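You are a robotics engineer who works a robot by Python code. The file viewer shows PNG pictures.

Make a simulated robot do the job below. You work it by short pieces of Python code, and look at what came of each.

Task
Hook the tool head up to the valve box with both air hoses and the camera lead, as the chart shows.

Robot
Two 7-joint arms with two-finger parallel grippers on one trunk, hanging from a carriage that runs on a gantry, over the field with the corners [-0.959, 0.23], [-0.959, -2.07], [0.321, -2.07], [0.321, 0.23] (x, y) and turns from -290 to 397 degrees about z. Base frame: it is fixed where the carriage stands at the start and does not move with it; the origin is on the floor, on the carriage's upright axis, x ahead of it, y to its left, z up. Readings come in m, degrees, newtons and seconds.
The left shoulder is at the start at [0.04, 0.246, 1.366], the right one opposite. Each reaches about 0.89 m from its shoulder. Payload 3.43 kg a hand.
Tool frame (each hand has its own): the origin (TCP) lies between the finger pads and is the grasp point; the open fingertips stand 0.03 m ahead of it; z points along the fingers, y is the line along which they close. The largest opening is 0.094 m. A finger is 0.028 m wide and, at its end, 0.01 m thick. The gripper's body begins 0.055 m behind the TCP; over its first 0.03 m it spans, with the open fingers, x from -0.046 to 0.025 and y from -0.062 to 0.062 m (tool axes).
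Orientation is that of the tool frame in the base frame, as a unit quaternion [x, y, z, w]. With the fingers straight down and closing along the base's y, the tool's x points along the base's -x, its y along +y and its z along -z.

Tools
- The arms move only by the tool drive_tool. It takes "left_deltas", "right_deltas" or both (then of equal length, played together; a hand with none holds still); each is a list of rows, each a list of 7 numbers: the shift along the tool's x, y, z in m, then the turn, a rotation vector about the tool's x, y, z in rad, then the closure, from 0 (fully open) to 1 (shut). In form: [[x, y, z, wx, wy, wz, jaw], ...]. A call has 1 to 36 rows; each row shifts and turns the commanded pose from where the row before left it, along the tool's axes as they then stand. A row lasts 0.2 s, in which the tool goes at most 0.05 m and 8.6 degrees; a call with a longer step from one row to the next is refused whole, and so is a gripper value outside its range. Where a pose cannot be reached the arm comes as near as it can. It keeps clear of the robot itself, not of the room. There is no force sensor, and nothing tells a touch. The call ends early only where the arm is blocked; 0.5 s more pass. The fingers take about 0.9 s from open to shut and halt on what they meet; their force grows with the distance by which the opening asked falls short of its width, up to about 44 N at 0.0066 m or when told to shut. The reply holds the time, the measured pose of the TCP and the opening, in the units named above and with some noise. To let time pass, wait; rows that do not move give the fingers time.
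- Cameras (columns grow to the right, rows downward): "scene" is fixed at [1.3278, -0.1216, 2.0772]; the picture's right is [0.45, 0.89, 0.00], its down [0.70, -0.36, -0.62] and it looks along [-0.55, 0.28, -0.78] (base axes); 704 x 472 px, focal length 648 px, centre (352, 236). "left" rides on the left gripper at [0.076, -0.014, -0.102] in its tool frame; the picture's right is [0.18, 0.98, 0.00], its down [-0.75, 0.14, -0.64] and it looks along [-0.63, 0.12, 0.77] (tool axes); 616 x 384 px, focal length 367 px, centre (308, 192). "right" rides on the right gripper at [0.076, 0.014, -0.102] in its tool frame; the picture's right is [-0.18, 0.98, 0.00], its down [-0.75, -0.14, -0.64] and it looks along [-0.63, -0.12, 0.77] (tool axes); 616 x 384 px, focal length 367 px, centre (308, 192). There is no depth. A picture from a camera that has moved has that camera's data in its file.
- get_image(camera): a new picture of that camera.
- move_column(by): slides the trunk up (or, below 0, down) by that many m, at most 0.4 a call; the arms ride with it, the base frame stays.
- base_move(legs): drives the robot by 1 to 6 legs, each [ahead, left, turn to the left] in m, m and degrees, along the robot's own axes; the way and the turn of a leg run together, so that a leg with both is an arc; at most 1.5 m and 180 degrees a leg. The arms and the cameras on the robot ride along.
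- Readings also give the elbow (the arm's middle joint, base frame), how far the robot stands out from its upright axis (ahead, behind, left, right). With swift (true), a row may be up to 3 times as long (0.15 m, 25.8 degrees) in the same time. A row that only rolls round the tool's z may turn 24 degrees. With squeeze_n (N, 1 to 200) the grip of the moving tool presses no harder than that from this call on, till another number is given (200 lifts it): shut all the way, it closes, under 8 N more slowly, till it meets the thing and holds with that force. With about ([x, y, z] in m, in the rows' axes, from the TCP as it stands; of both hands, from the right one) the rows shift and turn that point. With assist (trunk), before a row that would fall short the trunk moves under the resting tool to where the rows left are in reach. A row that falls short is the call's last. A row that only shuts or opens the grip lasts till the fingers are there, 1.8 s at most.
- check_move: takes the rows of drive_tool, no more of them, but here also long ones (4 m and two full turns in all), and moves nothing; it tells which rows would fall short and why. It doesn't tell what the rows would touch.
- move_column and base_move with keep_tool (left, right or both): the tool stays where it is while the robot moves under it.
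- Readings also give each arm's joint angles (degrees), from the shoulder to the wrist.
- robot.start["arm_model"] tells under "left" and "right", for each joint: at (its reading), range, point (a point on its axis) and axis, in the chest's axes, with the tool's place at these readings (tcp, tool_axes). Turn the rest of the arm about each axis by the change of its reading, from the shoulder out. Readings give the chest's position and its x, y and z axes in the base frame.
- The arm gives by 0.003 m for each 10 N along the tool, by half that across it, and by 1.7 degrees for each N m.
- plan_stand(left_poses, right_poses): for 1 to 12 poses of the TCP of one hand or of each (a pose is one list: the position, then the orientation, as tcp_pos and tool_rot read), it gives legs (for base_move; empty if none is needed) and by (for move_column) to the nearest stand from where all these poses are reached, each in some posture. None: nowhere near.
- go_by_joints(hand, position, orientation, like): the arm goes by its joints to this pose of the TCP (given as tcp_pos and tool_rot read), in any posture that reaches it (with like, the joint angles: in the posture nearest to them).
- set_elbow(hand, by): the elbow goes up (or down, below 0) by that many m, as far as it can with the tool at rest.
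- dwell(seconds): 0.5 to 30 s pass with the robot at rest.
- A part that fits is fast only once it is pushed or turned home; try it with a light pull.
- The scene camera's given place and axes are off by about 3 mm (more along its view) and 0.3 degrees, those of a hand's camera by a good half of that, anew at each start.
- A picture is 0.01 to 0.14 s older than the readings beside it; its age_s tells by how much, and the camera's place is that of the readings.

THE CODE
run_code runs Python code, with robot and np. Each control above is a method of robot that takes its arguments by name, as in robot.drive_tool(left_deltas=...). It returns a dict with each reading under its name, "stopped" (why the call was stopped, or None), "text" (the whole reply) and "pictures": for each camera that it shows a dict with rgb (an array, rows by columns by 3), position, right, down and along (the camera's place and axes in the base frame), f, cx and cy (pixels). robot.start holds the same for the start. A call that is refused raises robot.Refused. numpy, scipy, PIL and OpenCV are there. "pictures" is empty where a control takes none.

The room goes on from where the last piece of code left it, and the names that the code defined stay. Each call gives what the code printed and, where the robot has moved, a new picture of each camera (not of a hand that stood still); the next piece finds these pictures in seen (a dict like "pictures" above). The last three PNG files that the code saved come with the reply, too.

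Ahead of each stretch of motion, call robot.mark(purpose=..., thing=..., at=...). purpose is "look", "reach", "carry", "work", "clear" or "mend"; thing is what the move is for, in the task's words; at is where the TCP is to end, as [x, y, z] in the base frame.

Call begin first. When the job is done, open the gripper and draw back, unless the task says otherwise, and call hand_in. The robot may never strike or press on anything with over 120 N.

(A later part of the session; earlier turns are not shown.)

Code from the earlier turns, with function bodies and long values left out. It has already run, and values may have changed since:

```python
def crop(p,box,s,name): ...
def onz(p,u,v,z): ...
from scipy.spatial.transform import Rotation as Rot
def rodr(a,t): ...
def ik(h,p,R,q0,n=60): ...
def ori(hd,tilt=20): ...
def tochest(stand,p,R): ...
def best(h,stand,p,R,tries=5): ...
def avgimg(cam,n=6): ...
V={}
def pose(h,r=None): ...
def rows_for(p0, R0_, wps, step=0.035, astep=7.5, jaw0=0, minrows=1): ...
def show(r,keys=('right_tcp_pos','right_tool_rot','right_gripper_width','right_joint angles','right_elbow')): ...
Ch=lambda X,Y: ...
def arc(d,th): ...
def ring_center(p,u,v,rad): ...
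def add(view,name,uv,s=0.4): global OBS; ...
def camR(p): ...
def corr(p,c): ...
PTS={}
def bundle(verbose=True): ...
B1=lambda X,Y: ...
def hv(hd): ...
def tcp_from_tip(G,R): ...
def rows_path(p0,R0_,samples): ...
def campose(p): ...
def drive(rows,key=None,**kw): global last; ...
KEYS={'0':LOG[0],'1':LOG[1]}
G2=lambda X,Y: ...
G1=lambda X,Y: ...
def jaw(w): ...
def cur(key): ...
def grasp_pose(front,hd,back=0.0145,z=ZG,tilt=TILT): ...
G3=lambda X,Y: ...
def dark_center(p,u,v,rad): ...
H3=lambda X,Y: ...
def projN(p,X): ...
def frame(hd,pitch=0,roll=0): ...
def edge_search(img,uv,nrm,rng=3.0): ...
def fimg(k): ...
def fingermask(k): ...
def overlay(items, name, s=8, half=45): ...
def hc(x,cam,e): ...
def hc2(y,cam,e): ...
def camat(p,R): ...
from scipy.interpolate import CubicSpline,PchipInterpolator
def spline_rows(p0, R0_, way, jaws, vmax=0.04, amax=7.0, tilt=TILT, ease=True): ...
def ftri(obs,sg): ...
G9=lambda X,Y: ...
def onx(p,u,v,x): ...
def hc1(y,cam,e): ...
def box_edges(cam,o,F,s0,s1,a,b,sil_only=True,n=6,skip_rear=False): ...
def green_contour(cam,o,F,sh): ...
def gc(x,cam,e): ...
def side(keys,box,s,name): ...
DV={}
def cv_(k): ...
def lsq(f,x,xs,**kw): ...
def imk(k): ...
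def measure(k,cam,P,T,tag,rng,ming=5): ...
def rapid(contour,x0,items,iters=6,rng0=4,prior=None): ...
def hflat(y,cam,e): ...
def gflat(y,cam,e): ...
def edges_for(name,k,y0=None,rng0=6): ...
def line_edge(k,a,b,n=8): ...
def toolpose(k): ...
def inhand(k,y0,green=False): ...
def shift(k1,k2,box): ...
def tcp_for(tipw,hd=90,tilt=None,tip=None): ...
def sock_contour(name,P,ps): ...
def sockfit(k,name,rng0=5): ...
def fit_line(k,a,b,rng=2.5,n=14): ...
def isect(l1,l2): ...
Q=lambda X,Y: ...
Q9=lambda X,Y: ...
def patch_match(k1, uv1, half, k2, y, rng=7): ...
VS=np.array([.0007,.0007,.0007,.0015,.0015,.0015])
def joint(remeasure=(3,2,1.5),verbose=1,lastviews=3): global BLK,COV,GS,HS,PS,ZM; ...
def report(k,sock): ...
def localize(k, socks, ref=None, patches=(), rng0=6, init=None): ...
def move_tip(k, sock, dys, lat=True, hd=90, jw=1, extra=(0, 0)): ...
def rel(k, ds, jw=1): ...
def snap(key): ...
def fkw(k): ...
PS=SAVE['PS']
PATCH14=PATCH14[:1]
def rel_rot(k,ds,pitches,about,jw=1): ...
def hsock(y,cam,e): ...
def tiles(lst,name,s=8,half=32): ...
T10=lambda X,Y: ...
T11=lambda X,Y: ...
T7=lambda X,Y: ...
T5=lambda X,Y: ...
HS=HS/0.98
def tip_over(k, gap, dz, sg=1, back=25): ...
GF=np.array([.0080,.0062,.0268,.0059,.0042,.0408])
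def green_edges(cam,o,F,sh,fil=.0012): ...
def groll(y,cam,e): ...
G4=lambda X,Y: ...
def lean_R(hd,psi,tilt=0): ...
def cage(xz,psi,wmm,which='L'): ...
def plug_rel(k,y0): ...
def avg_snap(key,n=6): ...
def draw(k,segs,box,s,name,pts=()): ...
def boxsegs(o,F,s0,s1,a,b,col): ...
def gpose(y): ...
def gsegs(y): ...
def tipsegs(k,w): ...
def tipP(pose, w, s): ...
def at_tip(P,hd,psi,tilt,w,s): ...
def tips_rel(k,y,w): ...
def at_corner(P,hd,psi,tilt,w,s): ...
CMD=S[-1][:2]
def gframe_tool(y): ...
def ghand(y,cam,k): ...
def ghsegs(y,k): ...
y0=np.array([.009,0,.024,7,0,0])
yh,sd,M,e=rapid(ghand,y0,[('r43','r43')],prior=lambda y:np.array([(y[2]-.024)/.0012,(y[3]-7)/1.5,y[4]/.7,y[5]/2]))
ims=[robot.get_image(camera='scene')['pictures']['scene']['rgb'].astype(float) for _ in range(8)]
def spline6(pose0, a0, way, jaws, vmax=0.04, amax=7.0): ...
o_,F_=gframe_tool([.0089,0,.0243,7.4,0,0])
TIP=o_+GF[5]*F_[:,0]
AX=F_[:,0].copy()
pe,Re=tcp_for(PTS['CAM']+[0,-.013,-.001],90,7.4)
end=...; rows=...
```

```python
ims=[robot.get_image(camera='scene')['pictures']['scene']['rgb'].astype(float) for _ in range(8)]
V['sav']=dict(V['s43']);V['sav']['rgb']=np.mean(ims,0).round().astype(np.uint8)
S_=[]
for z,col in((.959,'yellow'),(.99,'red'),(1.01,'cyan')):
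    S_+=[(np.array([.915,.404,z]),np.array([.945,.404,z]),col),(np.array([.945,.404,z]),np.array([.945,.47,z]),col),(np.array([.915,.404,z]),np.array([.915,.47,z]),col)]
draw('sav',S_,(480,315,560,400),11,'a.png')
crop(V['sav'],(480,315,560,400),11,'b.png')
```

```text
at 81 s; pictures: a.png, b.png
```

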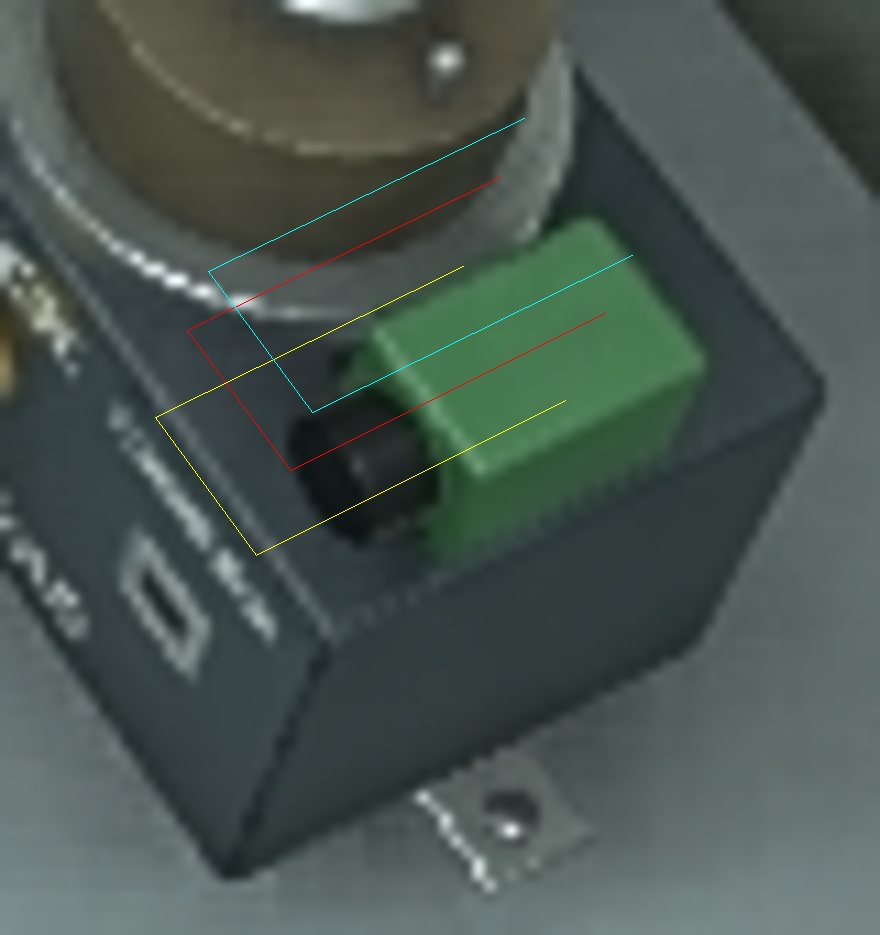

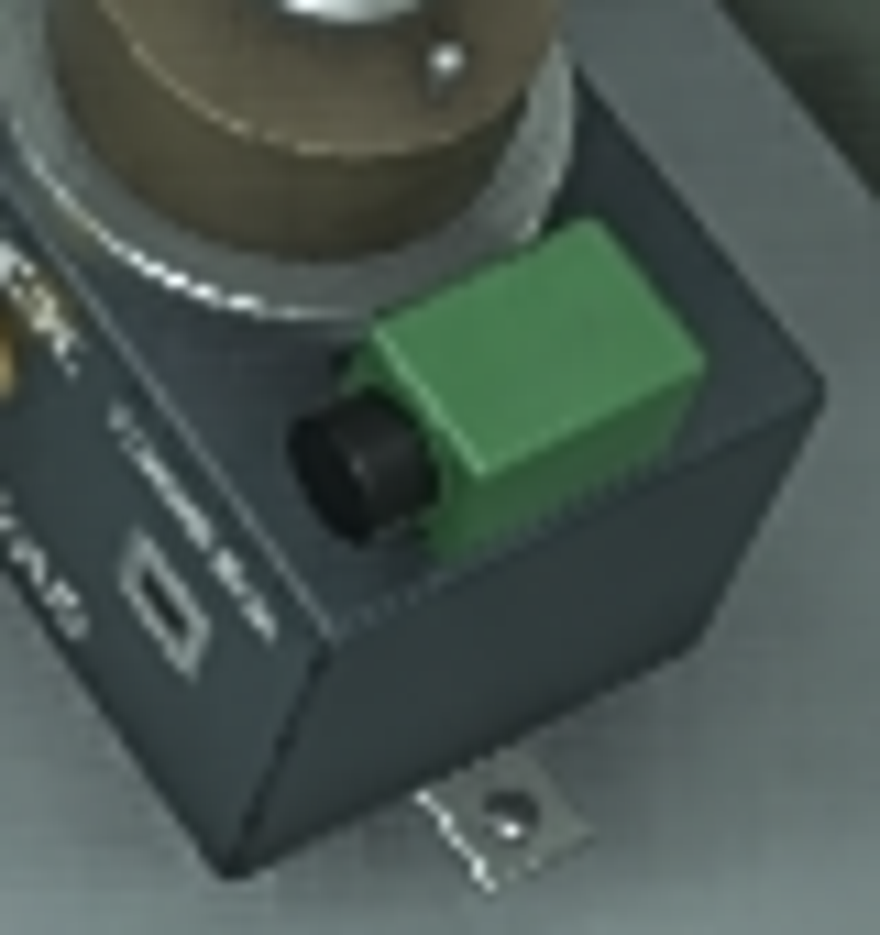

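```python
robot.mark(purpose='carry',thing='green camera lead plug to CAMERA socket',at=[float(x) for x in end[0]])
drive(rows,'44');CMD=end
crop(V['r44'],(240,85,360,265),5.5,'a.png')
```

```text
stopped: None t 84.8
right_tcp_pos=[0.9311, 0.3537, 0.9398]
right_tool_rot=[-0.704, 0.707, 0.046, 0.049]
right_gripper_width=0.0148
right_joint angles=[76.5, 66.2, -105.9, 52.5, -55.8, 12.6, 87.0]
right_elbow=[0.835, 0.069, 1.3204]
campose [0.9315 0.354  0.9404] hd 89.95 tilt 7.77 roll -0.16
at 85 s; pictures: scene, right, a.png
```

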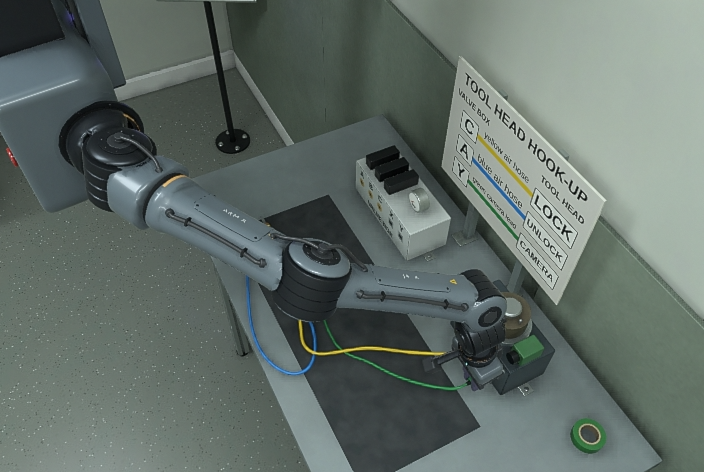

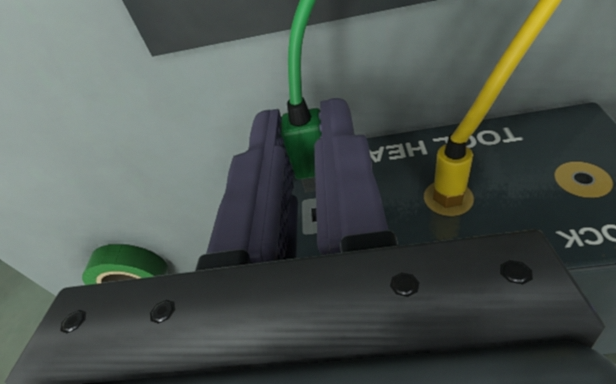

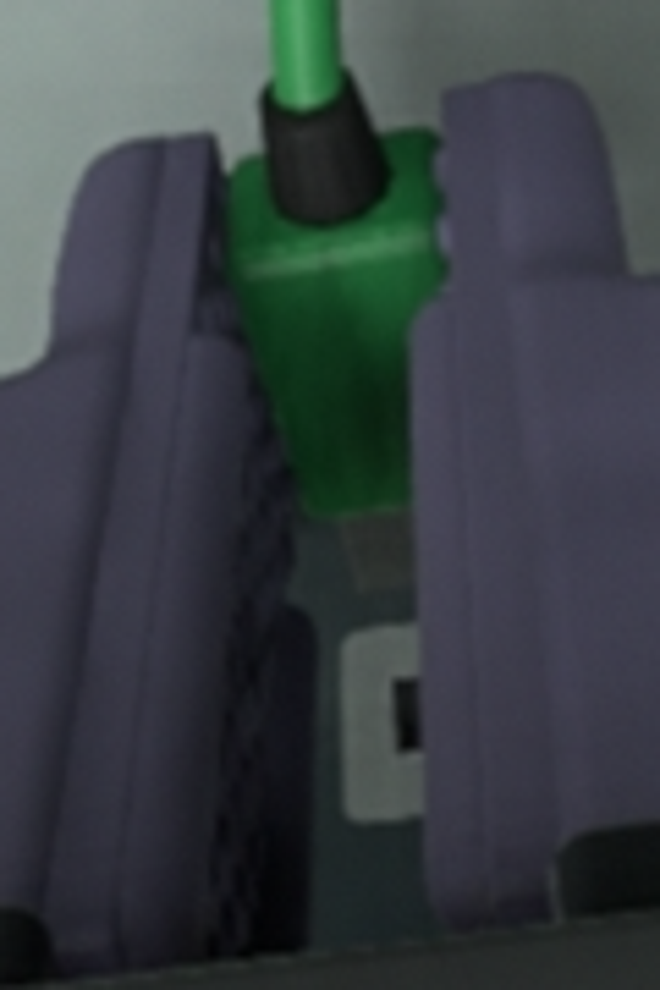

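```python
crop(V['s44'],(228,250,500,410),4.5,'a.png')
print(PS); print(VS)
localize('r44',['UN','LOCK','CAM'],'r14',PATCH14)
report('r44','CAM')
it=[]
for n in ['UN','LOCK','CAM']:
    P,T,tag=sock_contour(n,PTS[n],PS);it.append(('r44',P,None))
overlay(it,'b.png',s=6,half=40)
```

```text
[0.0111 0.0033 0.0111 0.0112 0.0062 0.0042]
[0.0007 0.0007 0.0007 0.0015 0.0015 0.0015]
loc r44 [ 0.78 -1.76 -0.08 -0.84  0.33  0.33] n [45, 31, 10] 1 rms 0.77 patch res [0.2 0.8]
r44 tip [0.9306 0.3883 0.9143] tip-socket mm [  0.15 -15.65  -2.4 ] axis hd 89.95 pitch 0.42 roll -0.14
at 85 s; pictures: a.png, b.png
```

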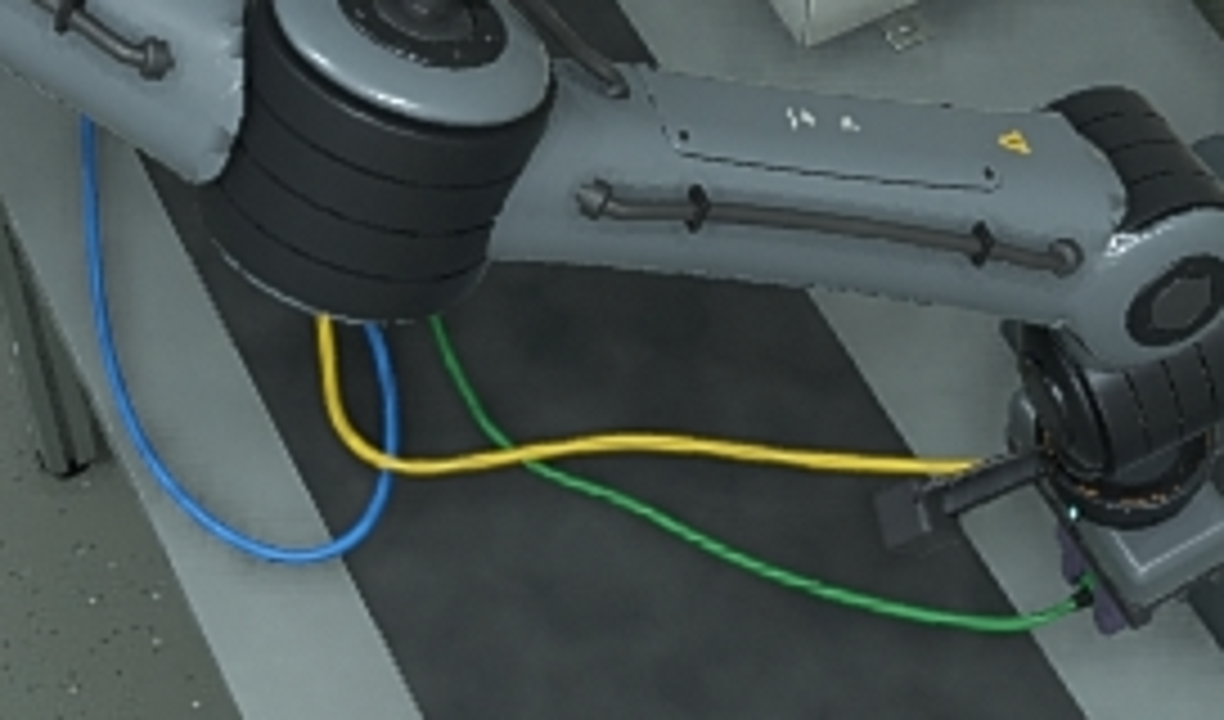

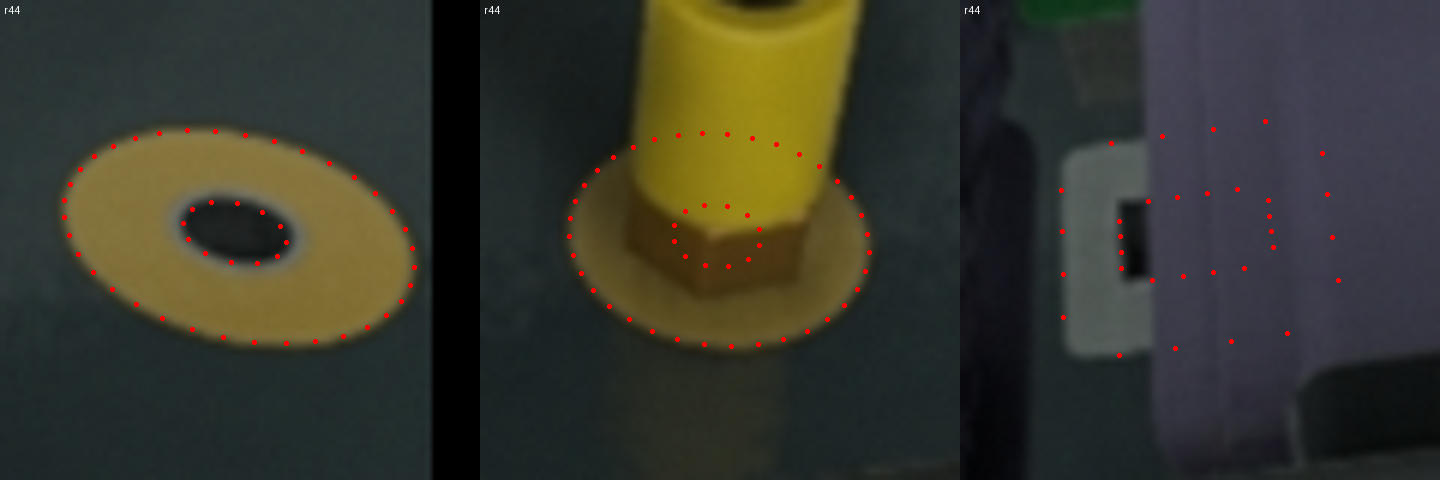

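```python
print({k:(v*1e3).round(1)[:3].tolist() for k,v in DV.items() if k[0]=='r' and k[1:].isdigit() and int(k[1:])>=14})
def wrel(ds,jw=1,rot=None):
    # world-frame steps (mm) applied to the commanded pose
    global CMD
    p,R=CMD;S=[]
    for i,d in enumerate(ds):
        Rn=R if rot is None else Rot.from_rotvec(np.radians(rot[i])).as_matrix()@R
        p=p+R@TIP+np.array(d)*1e-3-Rn@TIP;R=Rn;S.append((p,R,jw))
    rows=rows_path(*CMD,S);CMD=(p,R);return rows
robot.mark(purpose='work',thing='green camera lead plug into CAMERA socket',at=[.9304,.383,.941])
drive(wrel([(-.1,7,.6),(0,5,.3),(0,2,0)]),'45')
localize('r45',['UN','LOCK','CAM'],'r14',PATCH14);report('r45','CAM')
crop(V['r45'],(280,150,340,230),12,'a.png')
```

```text
{'r14': [0.7, -1.2, -0.2], 'r15': [1.0, -0.7, -0.9], 'r16': [1.3, -1.4, 1.0], 'r17': [1.2, -1.1, 1.5], 'r18': [0.1, -1.1, 0.9], 'r19': [-0.2, -0.9, -0.1], 'r20': [0.2, -1.6, -0.2], 'r21': [0.4, -1.0, 0.5], 'r22': [-0.5, -2.1, 1.6], 'r23': [0.7, -1.8, 1.2], 'r24': [0.3, -1.0, 0.4], 'r25': [1.4, -1.4, -0.2], 'r26': [0.5, -1.4, -0.2], 'r27': [0.3, -1.7, 0.6], 'r28': [0.3, -0.9, 0.9], 'r29': [0.2, -0.9, 0.9], 'r30': [0.6, -2.1, 0.9], 'r31': [-0.4, -2.0, 0.8], 'r44': [0.8, -1.8, -0.1]}
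stopped: None t 85.7
right_tcp_pos=[0.9312, 0.3682, 0.9402]
right_tool_rot=[-0.704, 0.707, 0.047, 0.049]
right_gripper_width=0.0148
right_joint angles=[76.4, 62.9, -106.2, 47.2, -56.4, 14.6, 85.7]
right_elbow=[0.8241, 0.0847, 1.3141]
campose [0.9318 0.3685 0.9427] hd 89.94 tilt 7.97 roll -0.11
loc r45 [ 0.6  -3.1   0.25 -0.35 -0.52 -0.18] n [37, 31, 10] 1 rms 0.9 patch res [0.1 0. ]
r45 tip [0.931  0.4021 0.9154] tip-socket mm [ 0.54 -1.8  -1.36] axis hd 89.92 pitch 0.59 roll -0.14
at 86 s; pictures: scene, right, a.png
```

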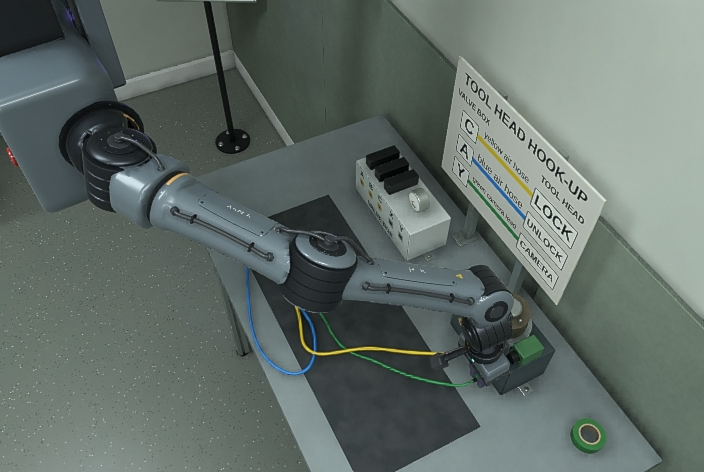

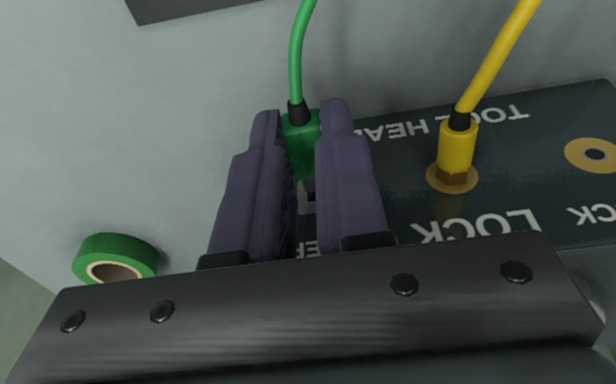

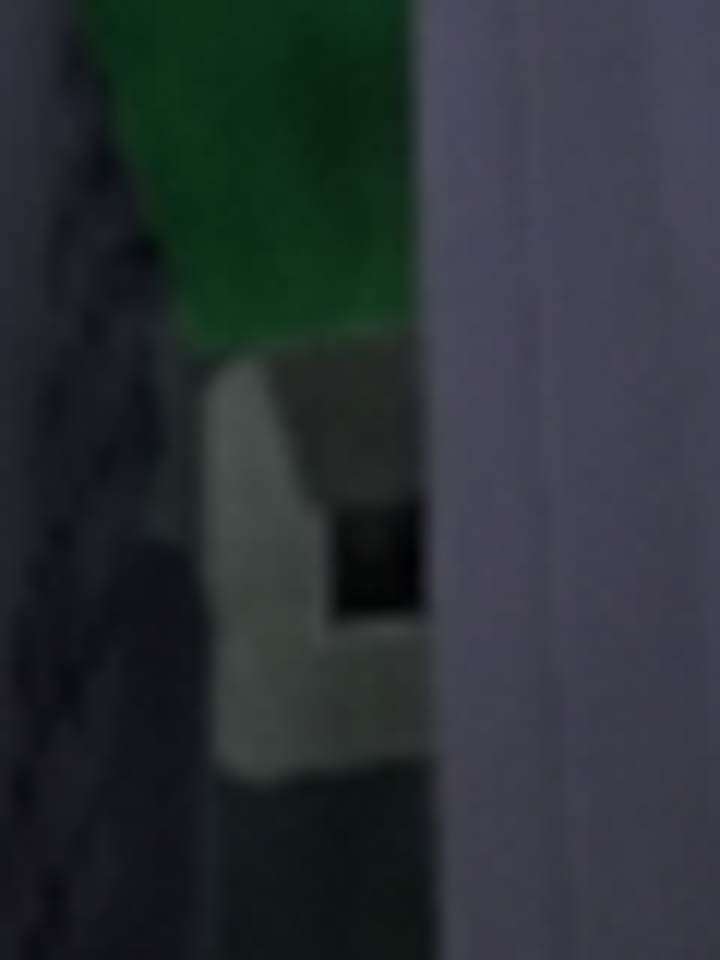

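```python
drive(wrel([(0,2,0),(0,2,0),(0,2,0)]),'46')
localize('r46',['UN','LOCK','CAM'],'r14',PATCH14);report('r46','CAM')
side(['r45','r46'],(280,150,340,230),11,'a.png')
```

```text
stopped: None t 86.5
right_tcp_pos=[0.9322, 0.3733, 0.9412]
right_tool_rot=[-0.705, 0.706, 0.047, 0.044]
right_gripper_width=0.0148
right_joint angles=[76.5, 60.7, -106.8, 43.5, -57.2, 16.4, 84.8]
right_elbow=[0.8153, 0.0954, 1.3126]
campose [0.9326 0.3725 0.9434] hd 89.96 tilt 7.45 roll 0.22
loc r46 [ 1.6  -1.81  1.42 -0.57 -0.51  0.46] n [35, 31, 8] 1 rms 0.89 patch res [-0.2  0.3]
r46 tip [0.931  0.4078 0.916 ] tip-socket mm [ 0.55  3.85 -0.74] axis hd 89.92 pitch 0.08 roll 0.21
at 87 s; pictures: scene, right, a.png
```

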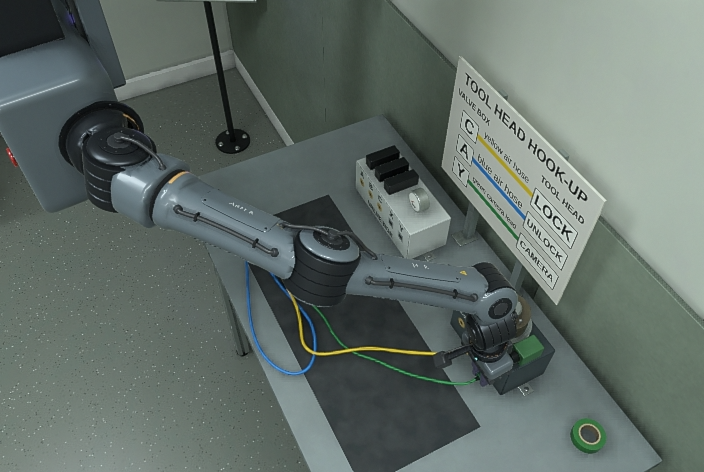

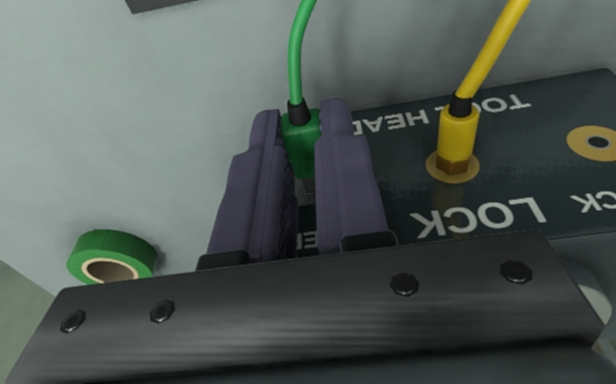

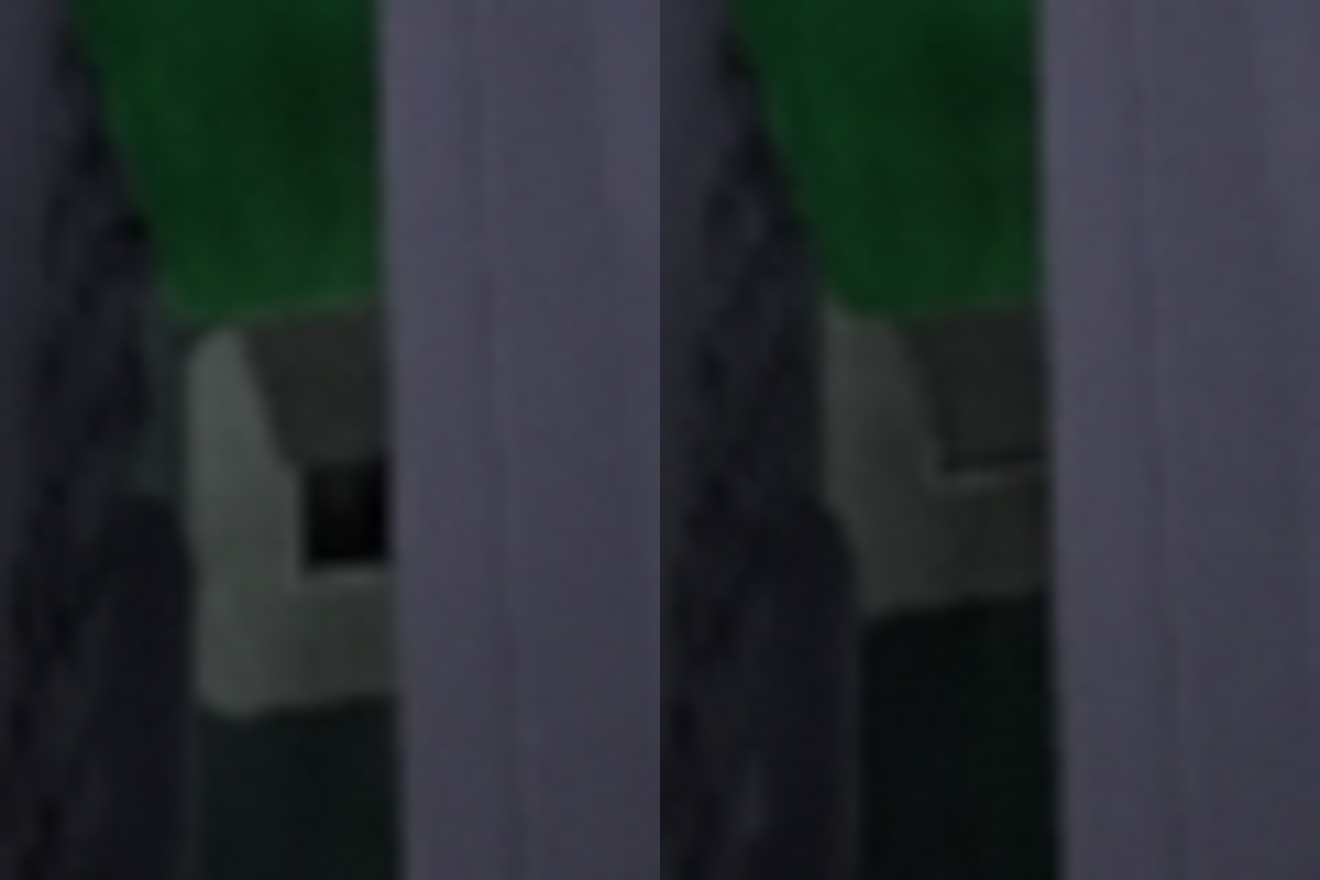

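```python
drive(wrel([(0,2,0),(0,2.5,0),(0,2.5,0)]),'47')
localize('r47',['UN','LOCK','CAM'],'r14',PATCH14);report('r47','CAM')
side(['r46','r47'],(280,150,340,230),11,'a.png')
```

```text
stopped: None t 87.5
right_tcp_pos=[0.9323, 0.3789, 0.9418]
right_tool_rot=[-0.706, 0.706, 0.046, 0.043]
right_gripper_width=0.0148
right_joint angles=[76.5, 58.8, -107.3, 40.6, -57.7, 17.7, 84.0]
right_elbow=[0.811, 0.1046, 1.31]
campose [0.9307 0.3775 0.9425] hd 90.04 tilt 7.13 roll 0.21
loc r47 [ 0.03 -0.93  0.45 -0.87 -0.84  0.57] n [34, 32, 4] 1 rms 0.96 patch res [0.1 0.3]
r47 tip [0.9307 0.4123 0.9162] tip-socket mm [ 0.23  8.34 -0.52] axis hd 89.98 pitch -0.22 roll 0.19
at 88 s; pictures: scene, right, a.png
```

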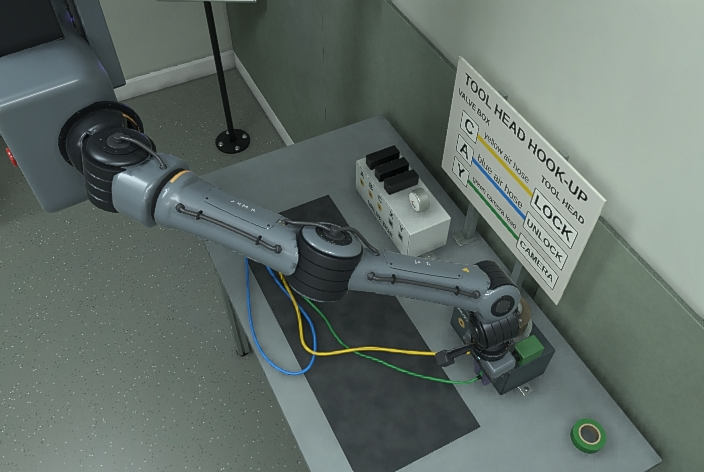

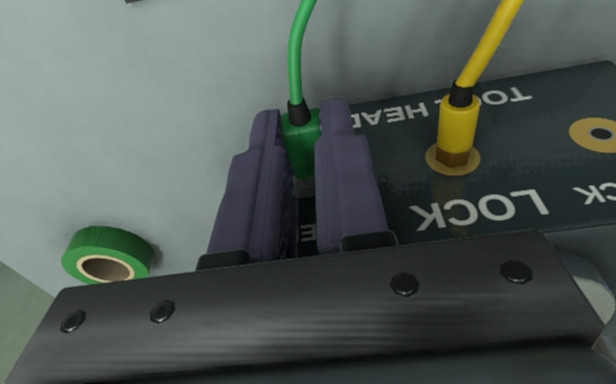

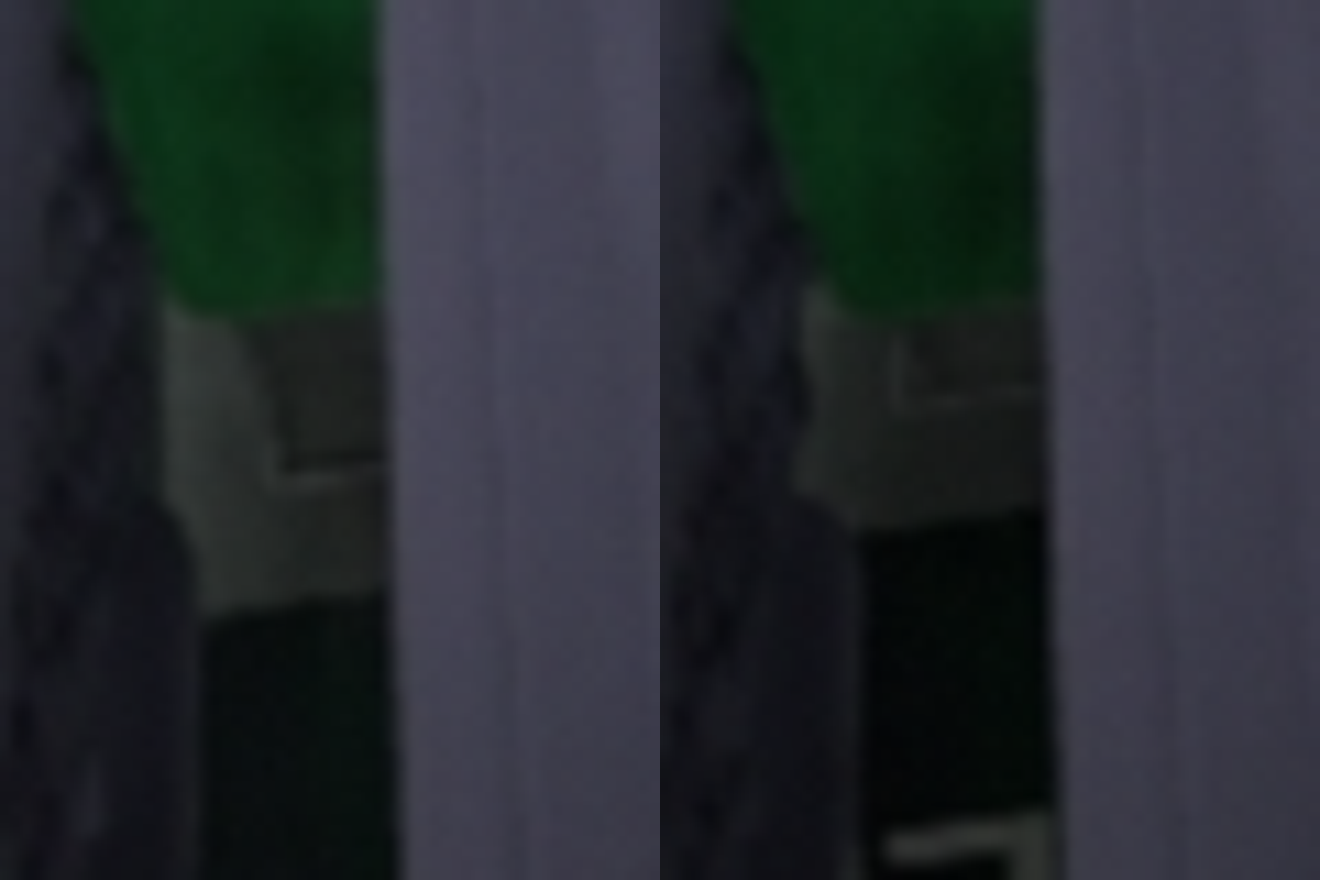

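```python
drive(wrel([(0,2.5,0),(0,3,0),(0,3,0)]),'48')
localize('r48',['UN','LOCK','CAM'],'r14',PATCH14);report('r48','CAM')
side(['r47','r48'],(280,150,340,230),11,'a.png')
```

```text
stopped: None t 88.6
right_tcp_pos=[0.9311, 0.3844, 0.942]
right_tool_rot=[0.706, -0.705, -0.044, -0.039]
right_gripper_width=0.0148
right_joint angles=[76.5, 56.1, -108.4, 35.9, -58.3, 20.2, 82.8]
right_elbow=[0.7987, 0.1138, 1.3041]
campose [0.9314 0.383  0.9426] hd 90.01 tilt 6.73 roll 0.35
loc r48 [ 0.38 -1.43  0.14 -0.72  0.1   0.85] n [30, 31, 3] 1 rms 0.83 patch res [-0.2  0.5]
r48 tip [0.9307 0.4171 0.9159] tip-socket mm [ 0.28 13.2  -0.77] axis hd 89.98 pitch -0.63 roll 0.38
at 89 s; pictures: scene, right, a.png
```

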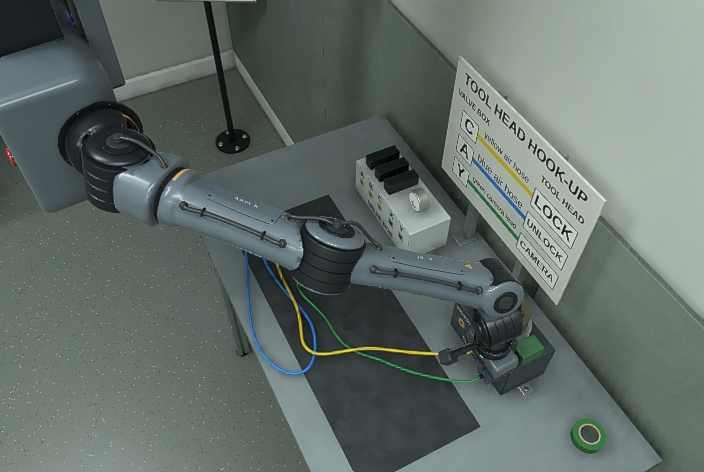

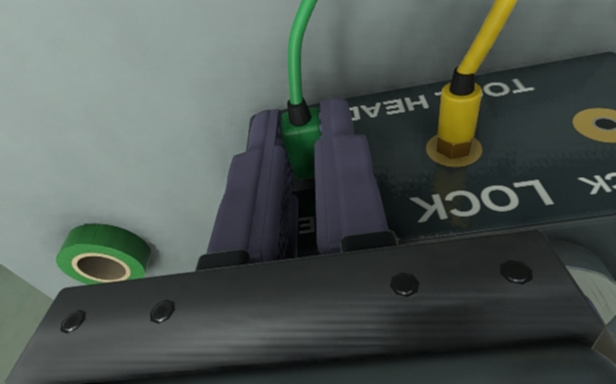

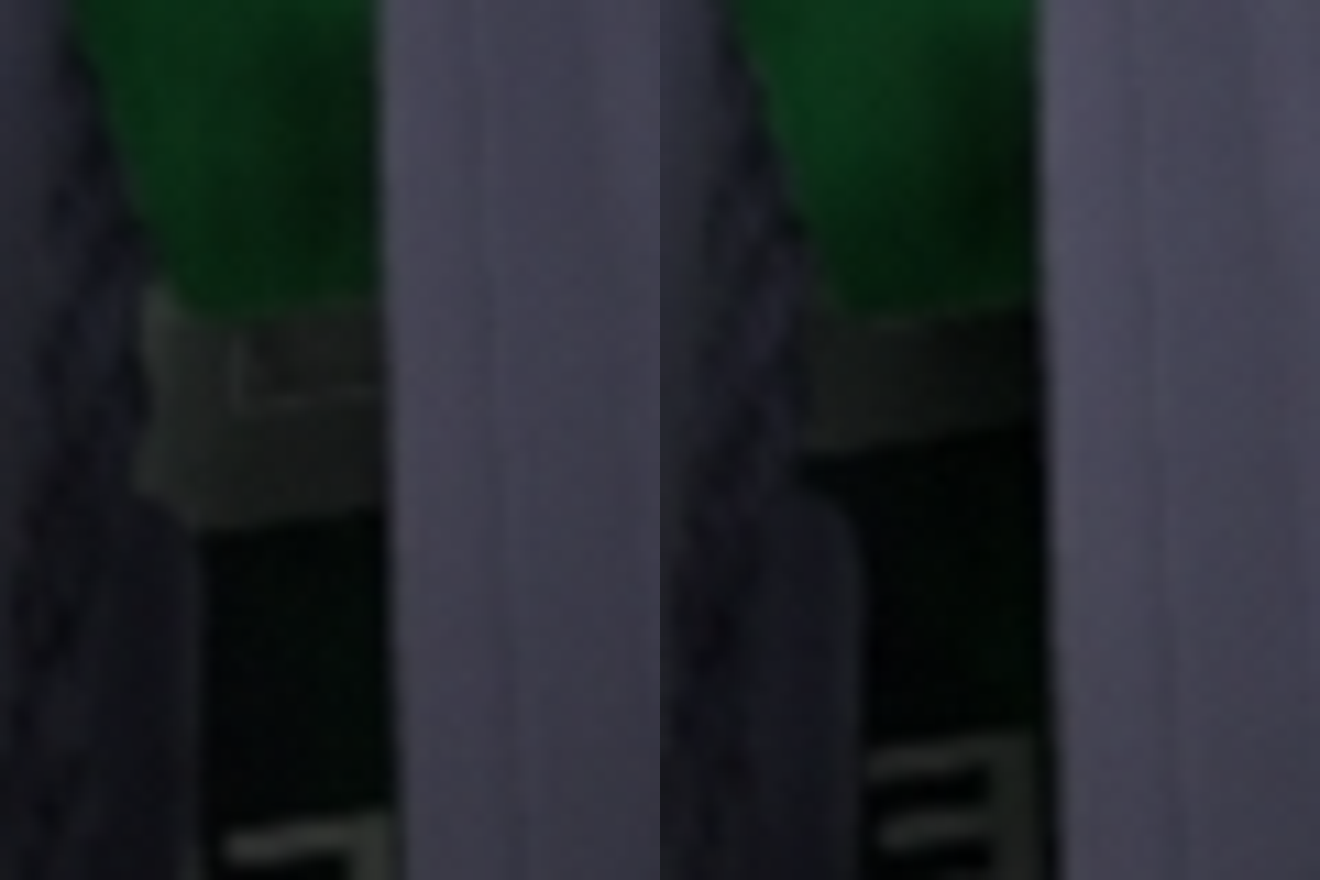

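```python
drive(wrel([(0,2,0),(0,2,0)],rot=[(.4,0,0),(.4,0,0)]),'49')
localize('r49',['UN','LOCK','CAM'],'r14',PATCH14);report('r49','CAM')
print(shift('r48','r49',(410,175,560,225)))
side(['r48','r49'],(280,150,340,230),11,'a.png')
```

```text
stopped: None t 89.4
right_tcp_pos=[0.9325, 0.3844, 0.9423]
right_tool_rot=[0.706, -0.706, -0.047, -0.042]
right_gripper_width=0.0148
right_joint angles=[76.3, 56.3, -107.9, 36.2, -57.9, 19.7, 83.0]
right_elbow=[0.8, 0.1174, 1.3051]
campose [0.9312 0.3843 0.9428] hd 90.04 tilt 7.25 roll 0.4
loc r49 [ 0.29 -1.73  0.79 -0.57 -0.62  0.57] n [26, 30, 1] 1 rms 0.75 patch res [-0.5  0.2]
r49 tip [0.9307 0.4188 0.9157] tip-socket mm [ 0.24 14.9  -0.96] axis hd 89.99 pitch -0.12 roll 0.39
[ 0.74 -2.03]
at 89 s; pictures: scene, a.png
```

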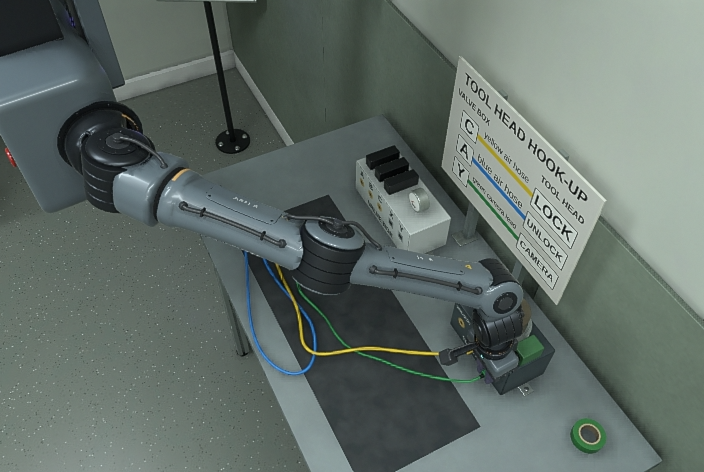

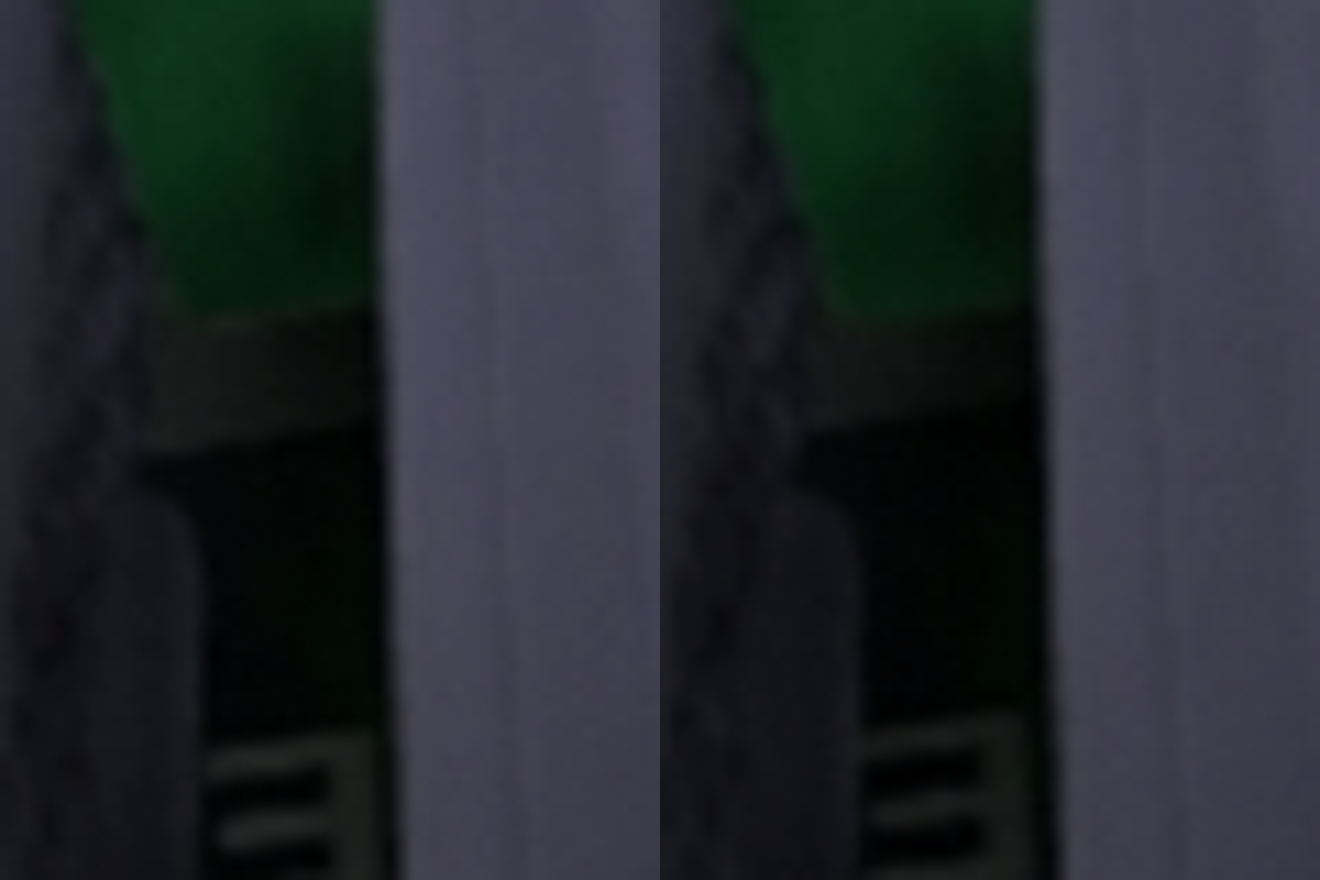

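```python
drive(wrel([(0,1.3,0),(0,1.2,0)],rot=[(.2,0,0),(.2,0,0)]),'50')
localize('r50',['UN','LOCK','CAM'],'r14',PATCH14);report('r50','CAM')
print(shift('r49','r50',(410,175,560,225)),shift('r49','r50',(300,210,315,235)),shift('r49','r50',(285,100,318,135)))
side(['r49','r50'],(280,150,340,230),11,'a.png')
```

```text
stopped: None t 90.0
right_tcp_pos=[0.9326, 0.3843, 0.9421]
right_tool_rot=[-0.705, 0.706, 0.049, 0.043]
right_gripper_width=0.0148
right_joint angles=[76.2, 56.4, -107.6, 36.2, -57.6, 19.8, 82.8]
right_elbow=[0.7985, 0.1103, 1.3066]
campose [0.9319 0.3853 0.9425] hd 90.1 tilt 7.58 roll 0.52
loc r50 [ 0.61 -2.44 -0.16 -0.61  0.11  0.63] n [27, 30, 1] 1 rms 0.76 patch res [-0.7  0.3]
r50 tip [0.9307 0.419  0.9158] tip-socket mm [ 0.23 15.03 -0.93] axis hd 90.07 pitch 0.22 roll 0.55
[0.08 0.01] [0.26 0.27] [ 0.05 -0.14]
at 90 s; pictures: scene, a.png
```

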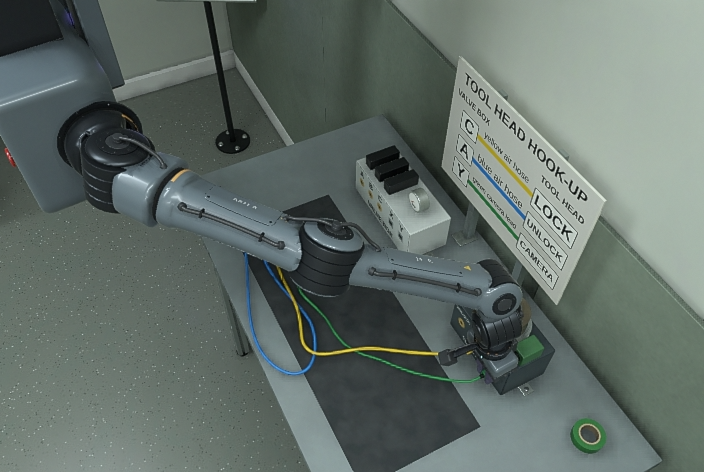

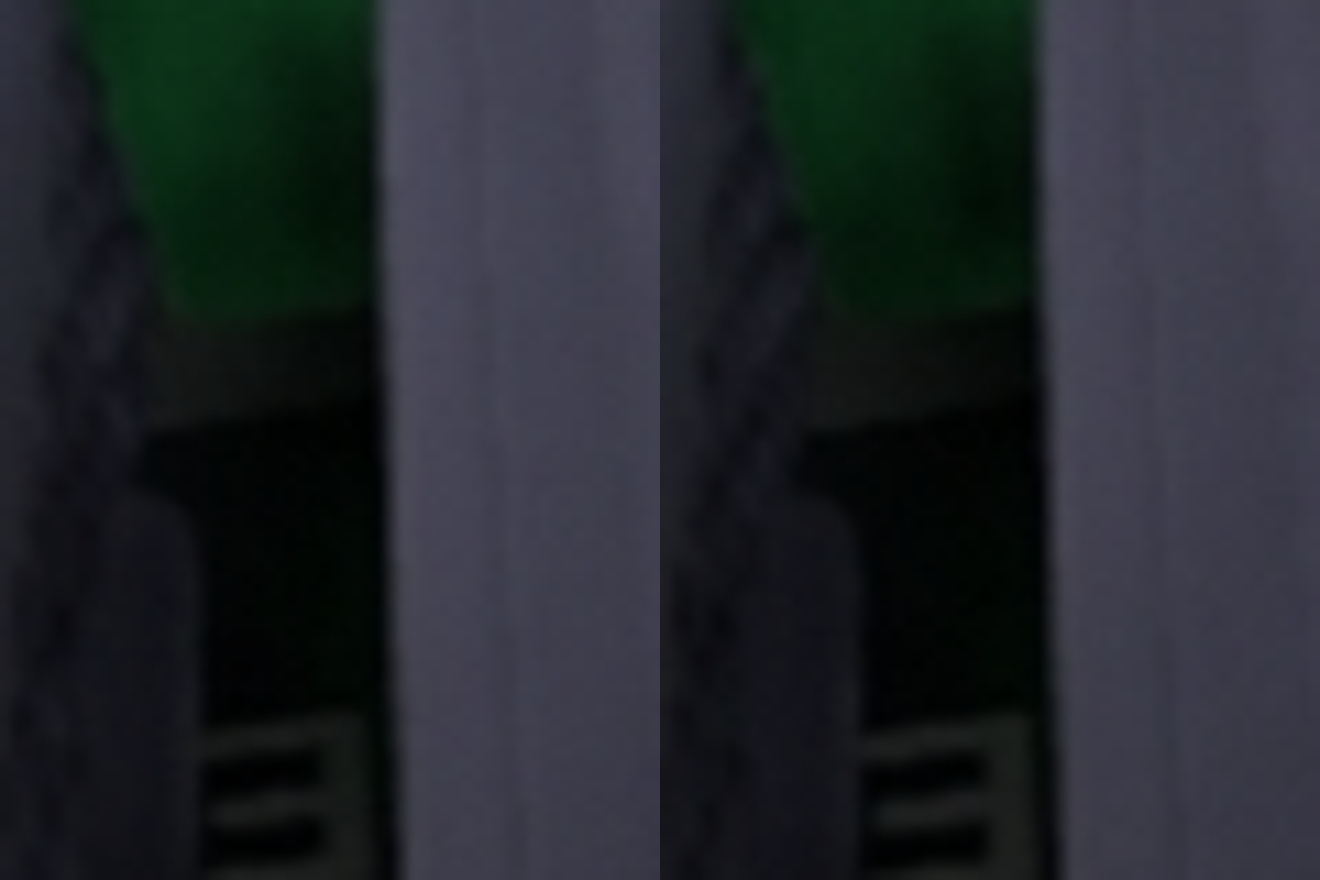

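```python
drive(wrel([(0,-5,0),(0,-5,0),(0,-2.3,0),(0,-1.4,0)],rot=[(-.6,0,0),(-.6,0,0),(-.3,0,0),(0,0,0)]),'51')
localize('r51',['UN','LOCK','CAM'],'r14',PATCH14);report('r51','CAM')
print(shift('r50','r51',(410,175,560,225)),shift('r50','r51',(300,210,315,235)),shift('r50','r51',(285,100,318,135)))
side(['r50','r51'],(280,150,340,230),11,'a.png')
```

```text
stopped: None t 91.2
right_tcp_pos=[0.9322, 0.3842, 0.9421]
right_tool_rot=[0.706, -0.705, -0.048, -0.048]
right_gripper_width=0.0148
right_joint angles=[76.0, 58.2, -106.5, 39.6, -57.4, 17.3, 83.7]
right_elbow=[0.8085, 0.1082, 1.3066]
campose [0.9313 0.3843 0.9414] hd 90.01 tilt 7.73 roll -0.08
loc r51 [ 0.55 -1.   -0.3  -0.72  0.16 -0.59] n [26, 31, 1] 1 rms 0.86 patch res [-0.7  0.5]
r51 tip [0.9306 0.4189 0.9159] tip-socket mm [ 0.18 14.96 -0.82] axis hd 90.04 pitch 0.37 roll -0.11
[-0.6   1.69] [-1.08  0.1 ] [-0.19  0.07]
at 91 s; pictures: scene, a.png
```

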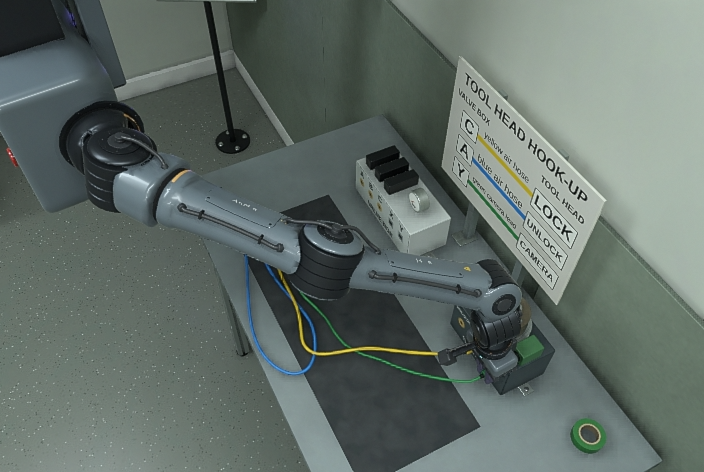

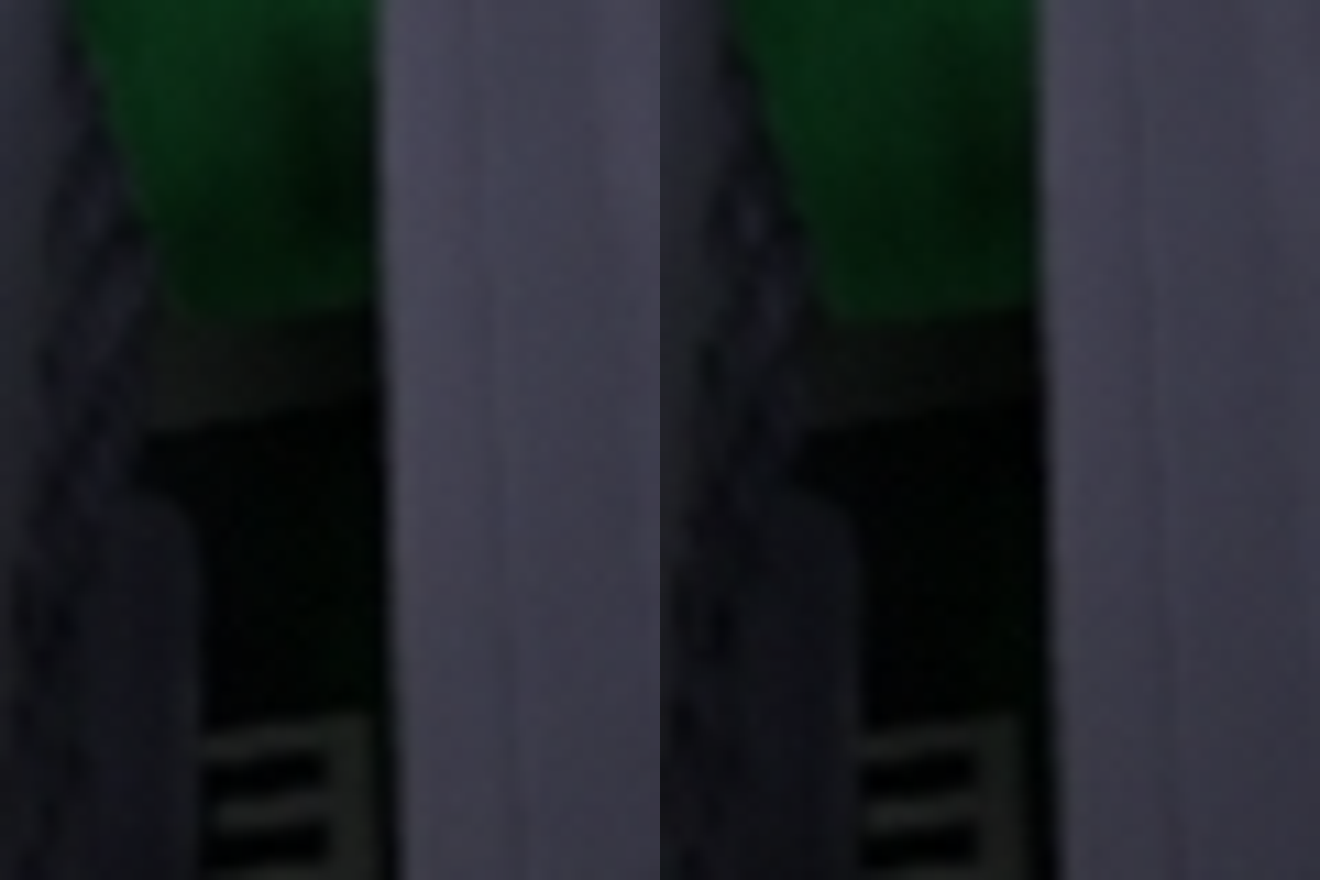

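```python
V['l51']=robot.get_image(camera='left')['pictures']['left']
crop(V['l51'],(0,0,616,384),2,'a.png')
crop(V['s51'],(228,215,420,400),5,'b.png')
for uv in [(298,289),(312,310),(330,332),(360,352),(420,373),(478,379)]:print(uv,onz(cv_('s51'),*uv,.868))
```

```text
(298, 289) [0.5504 0.1485 0.868 ]
(312, 310) [0.6144 0.1532 0.868 ]
(330, 332) [0.6816 0.1641 0.868 ]
(360, 352) [0.7528 0.1989 0.868 ]
(420, 373) [0.8507 0.2856 0.868 ]
(478, 379) [0.9155 0.3834 0.868 ]
at 91 s; pictures: a.png, b.png
```

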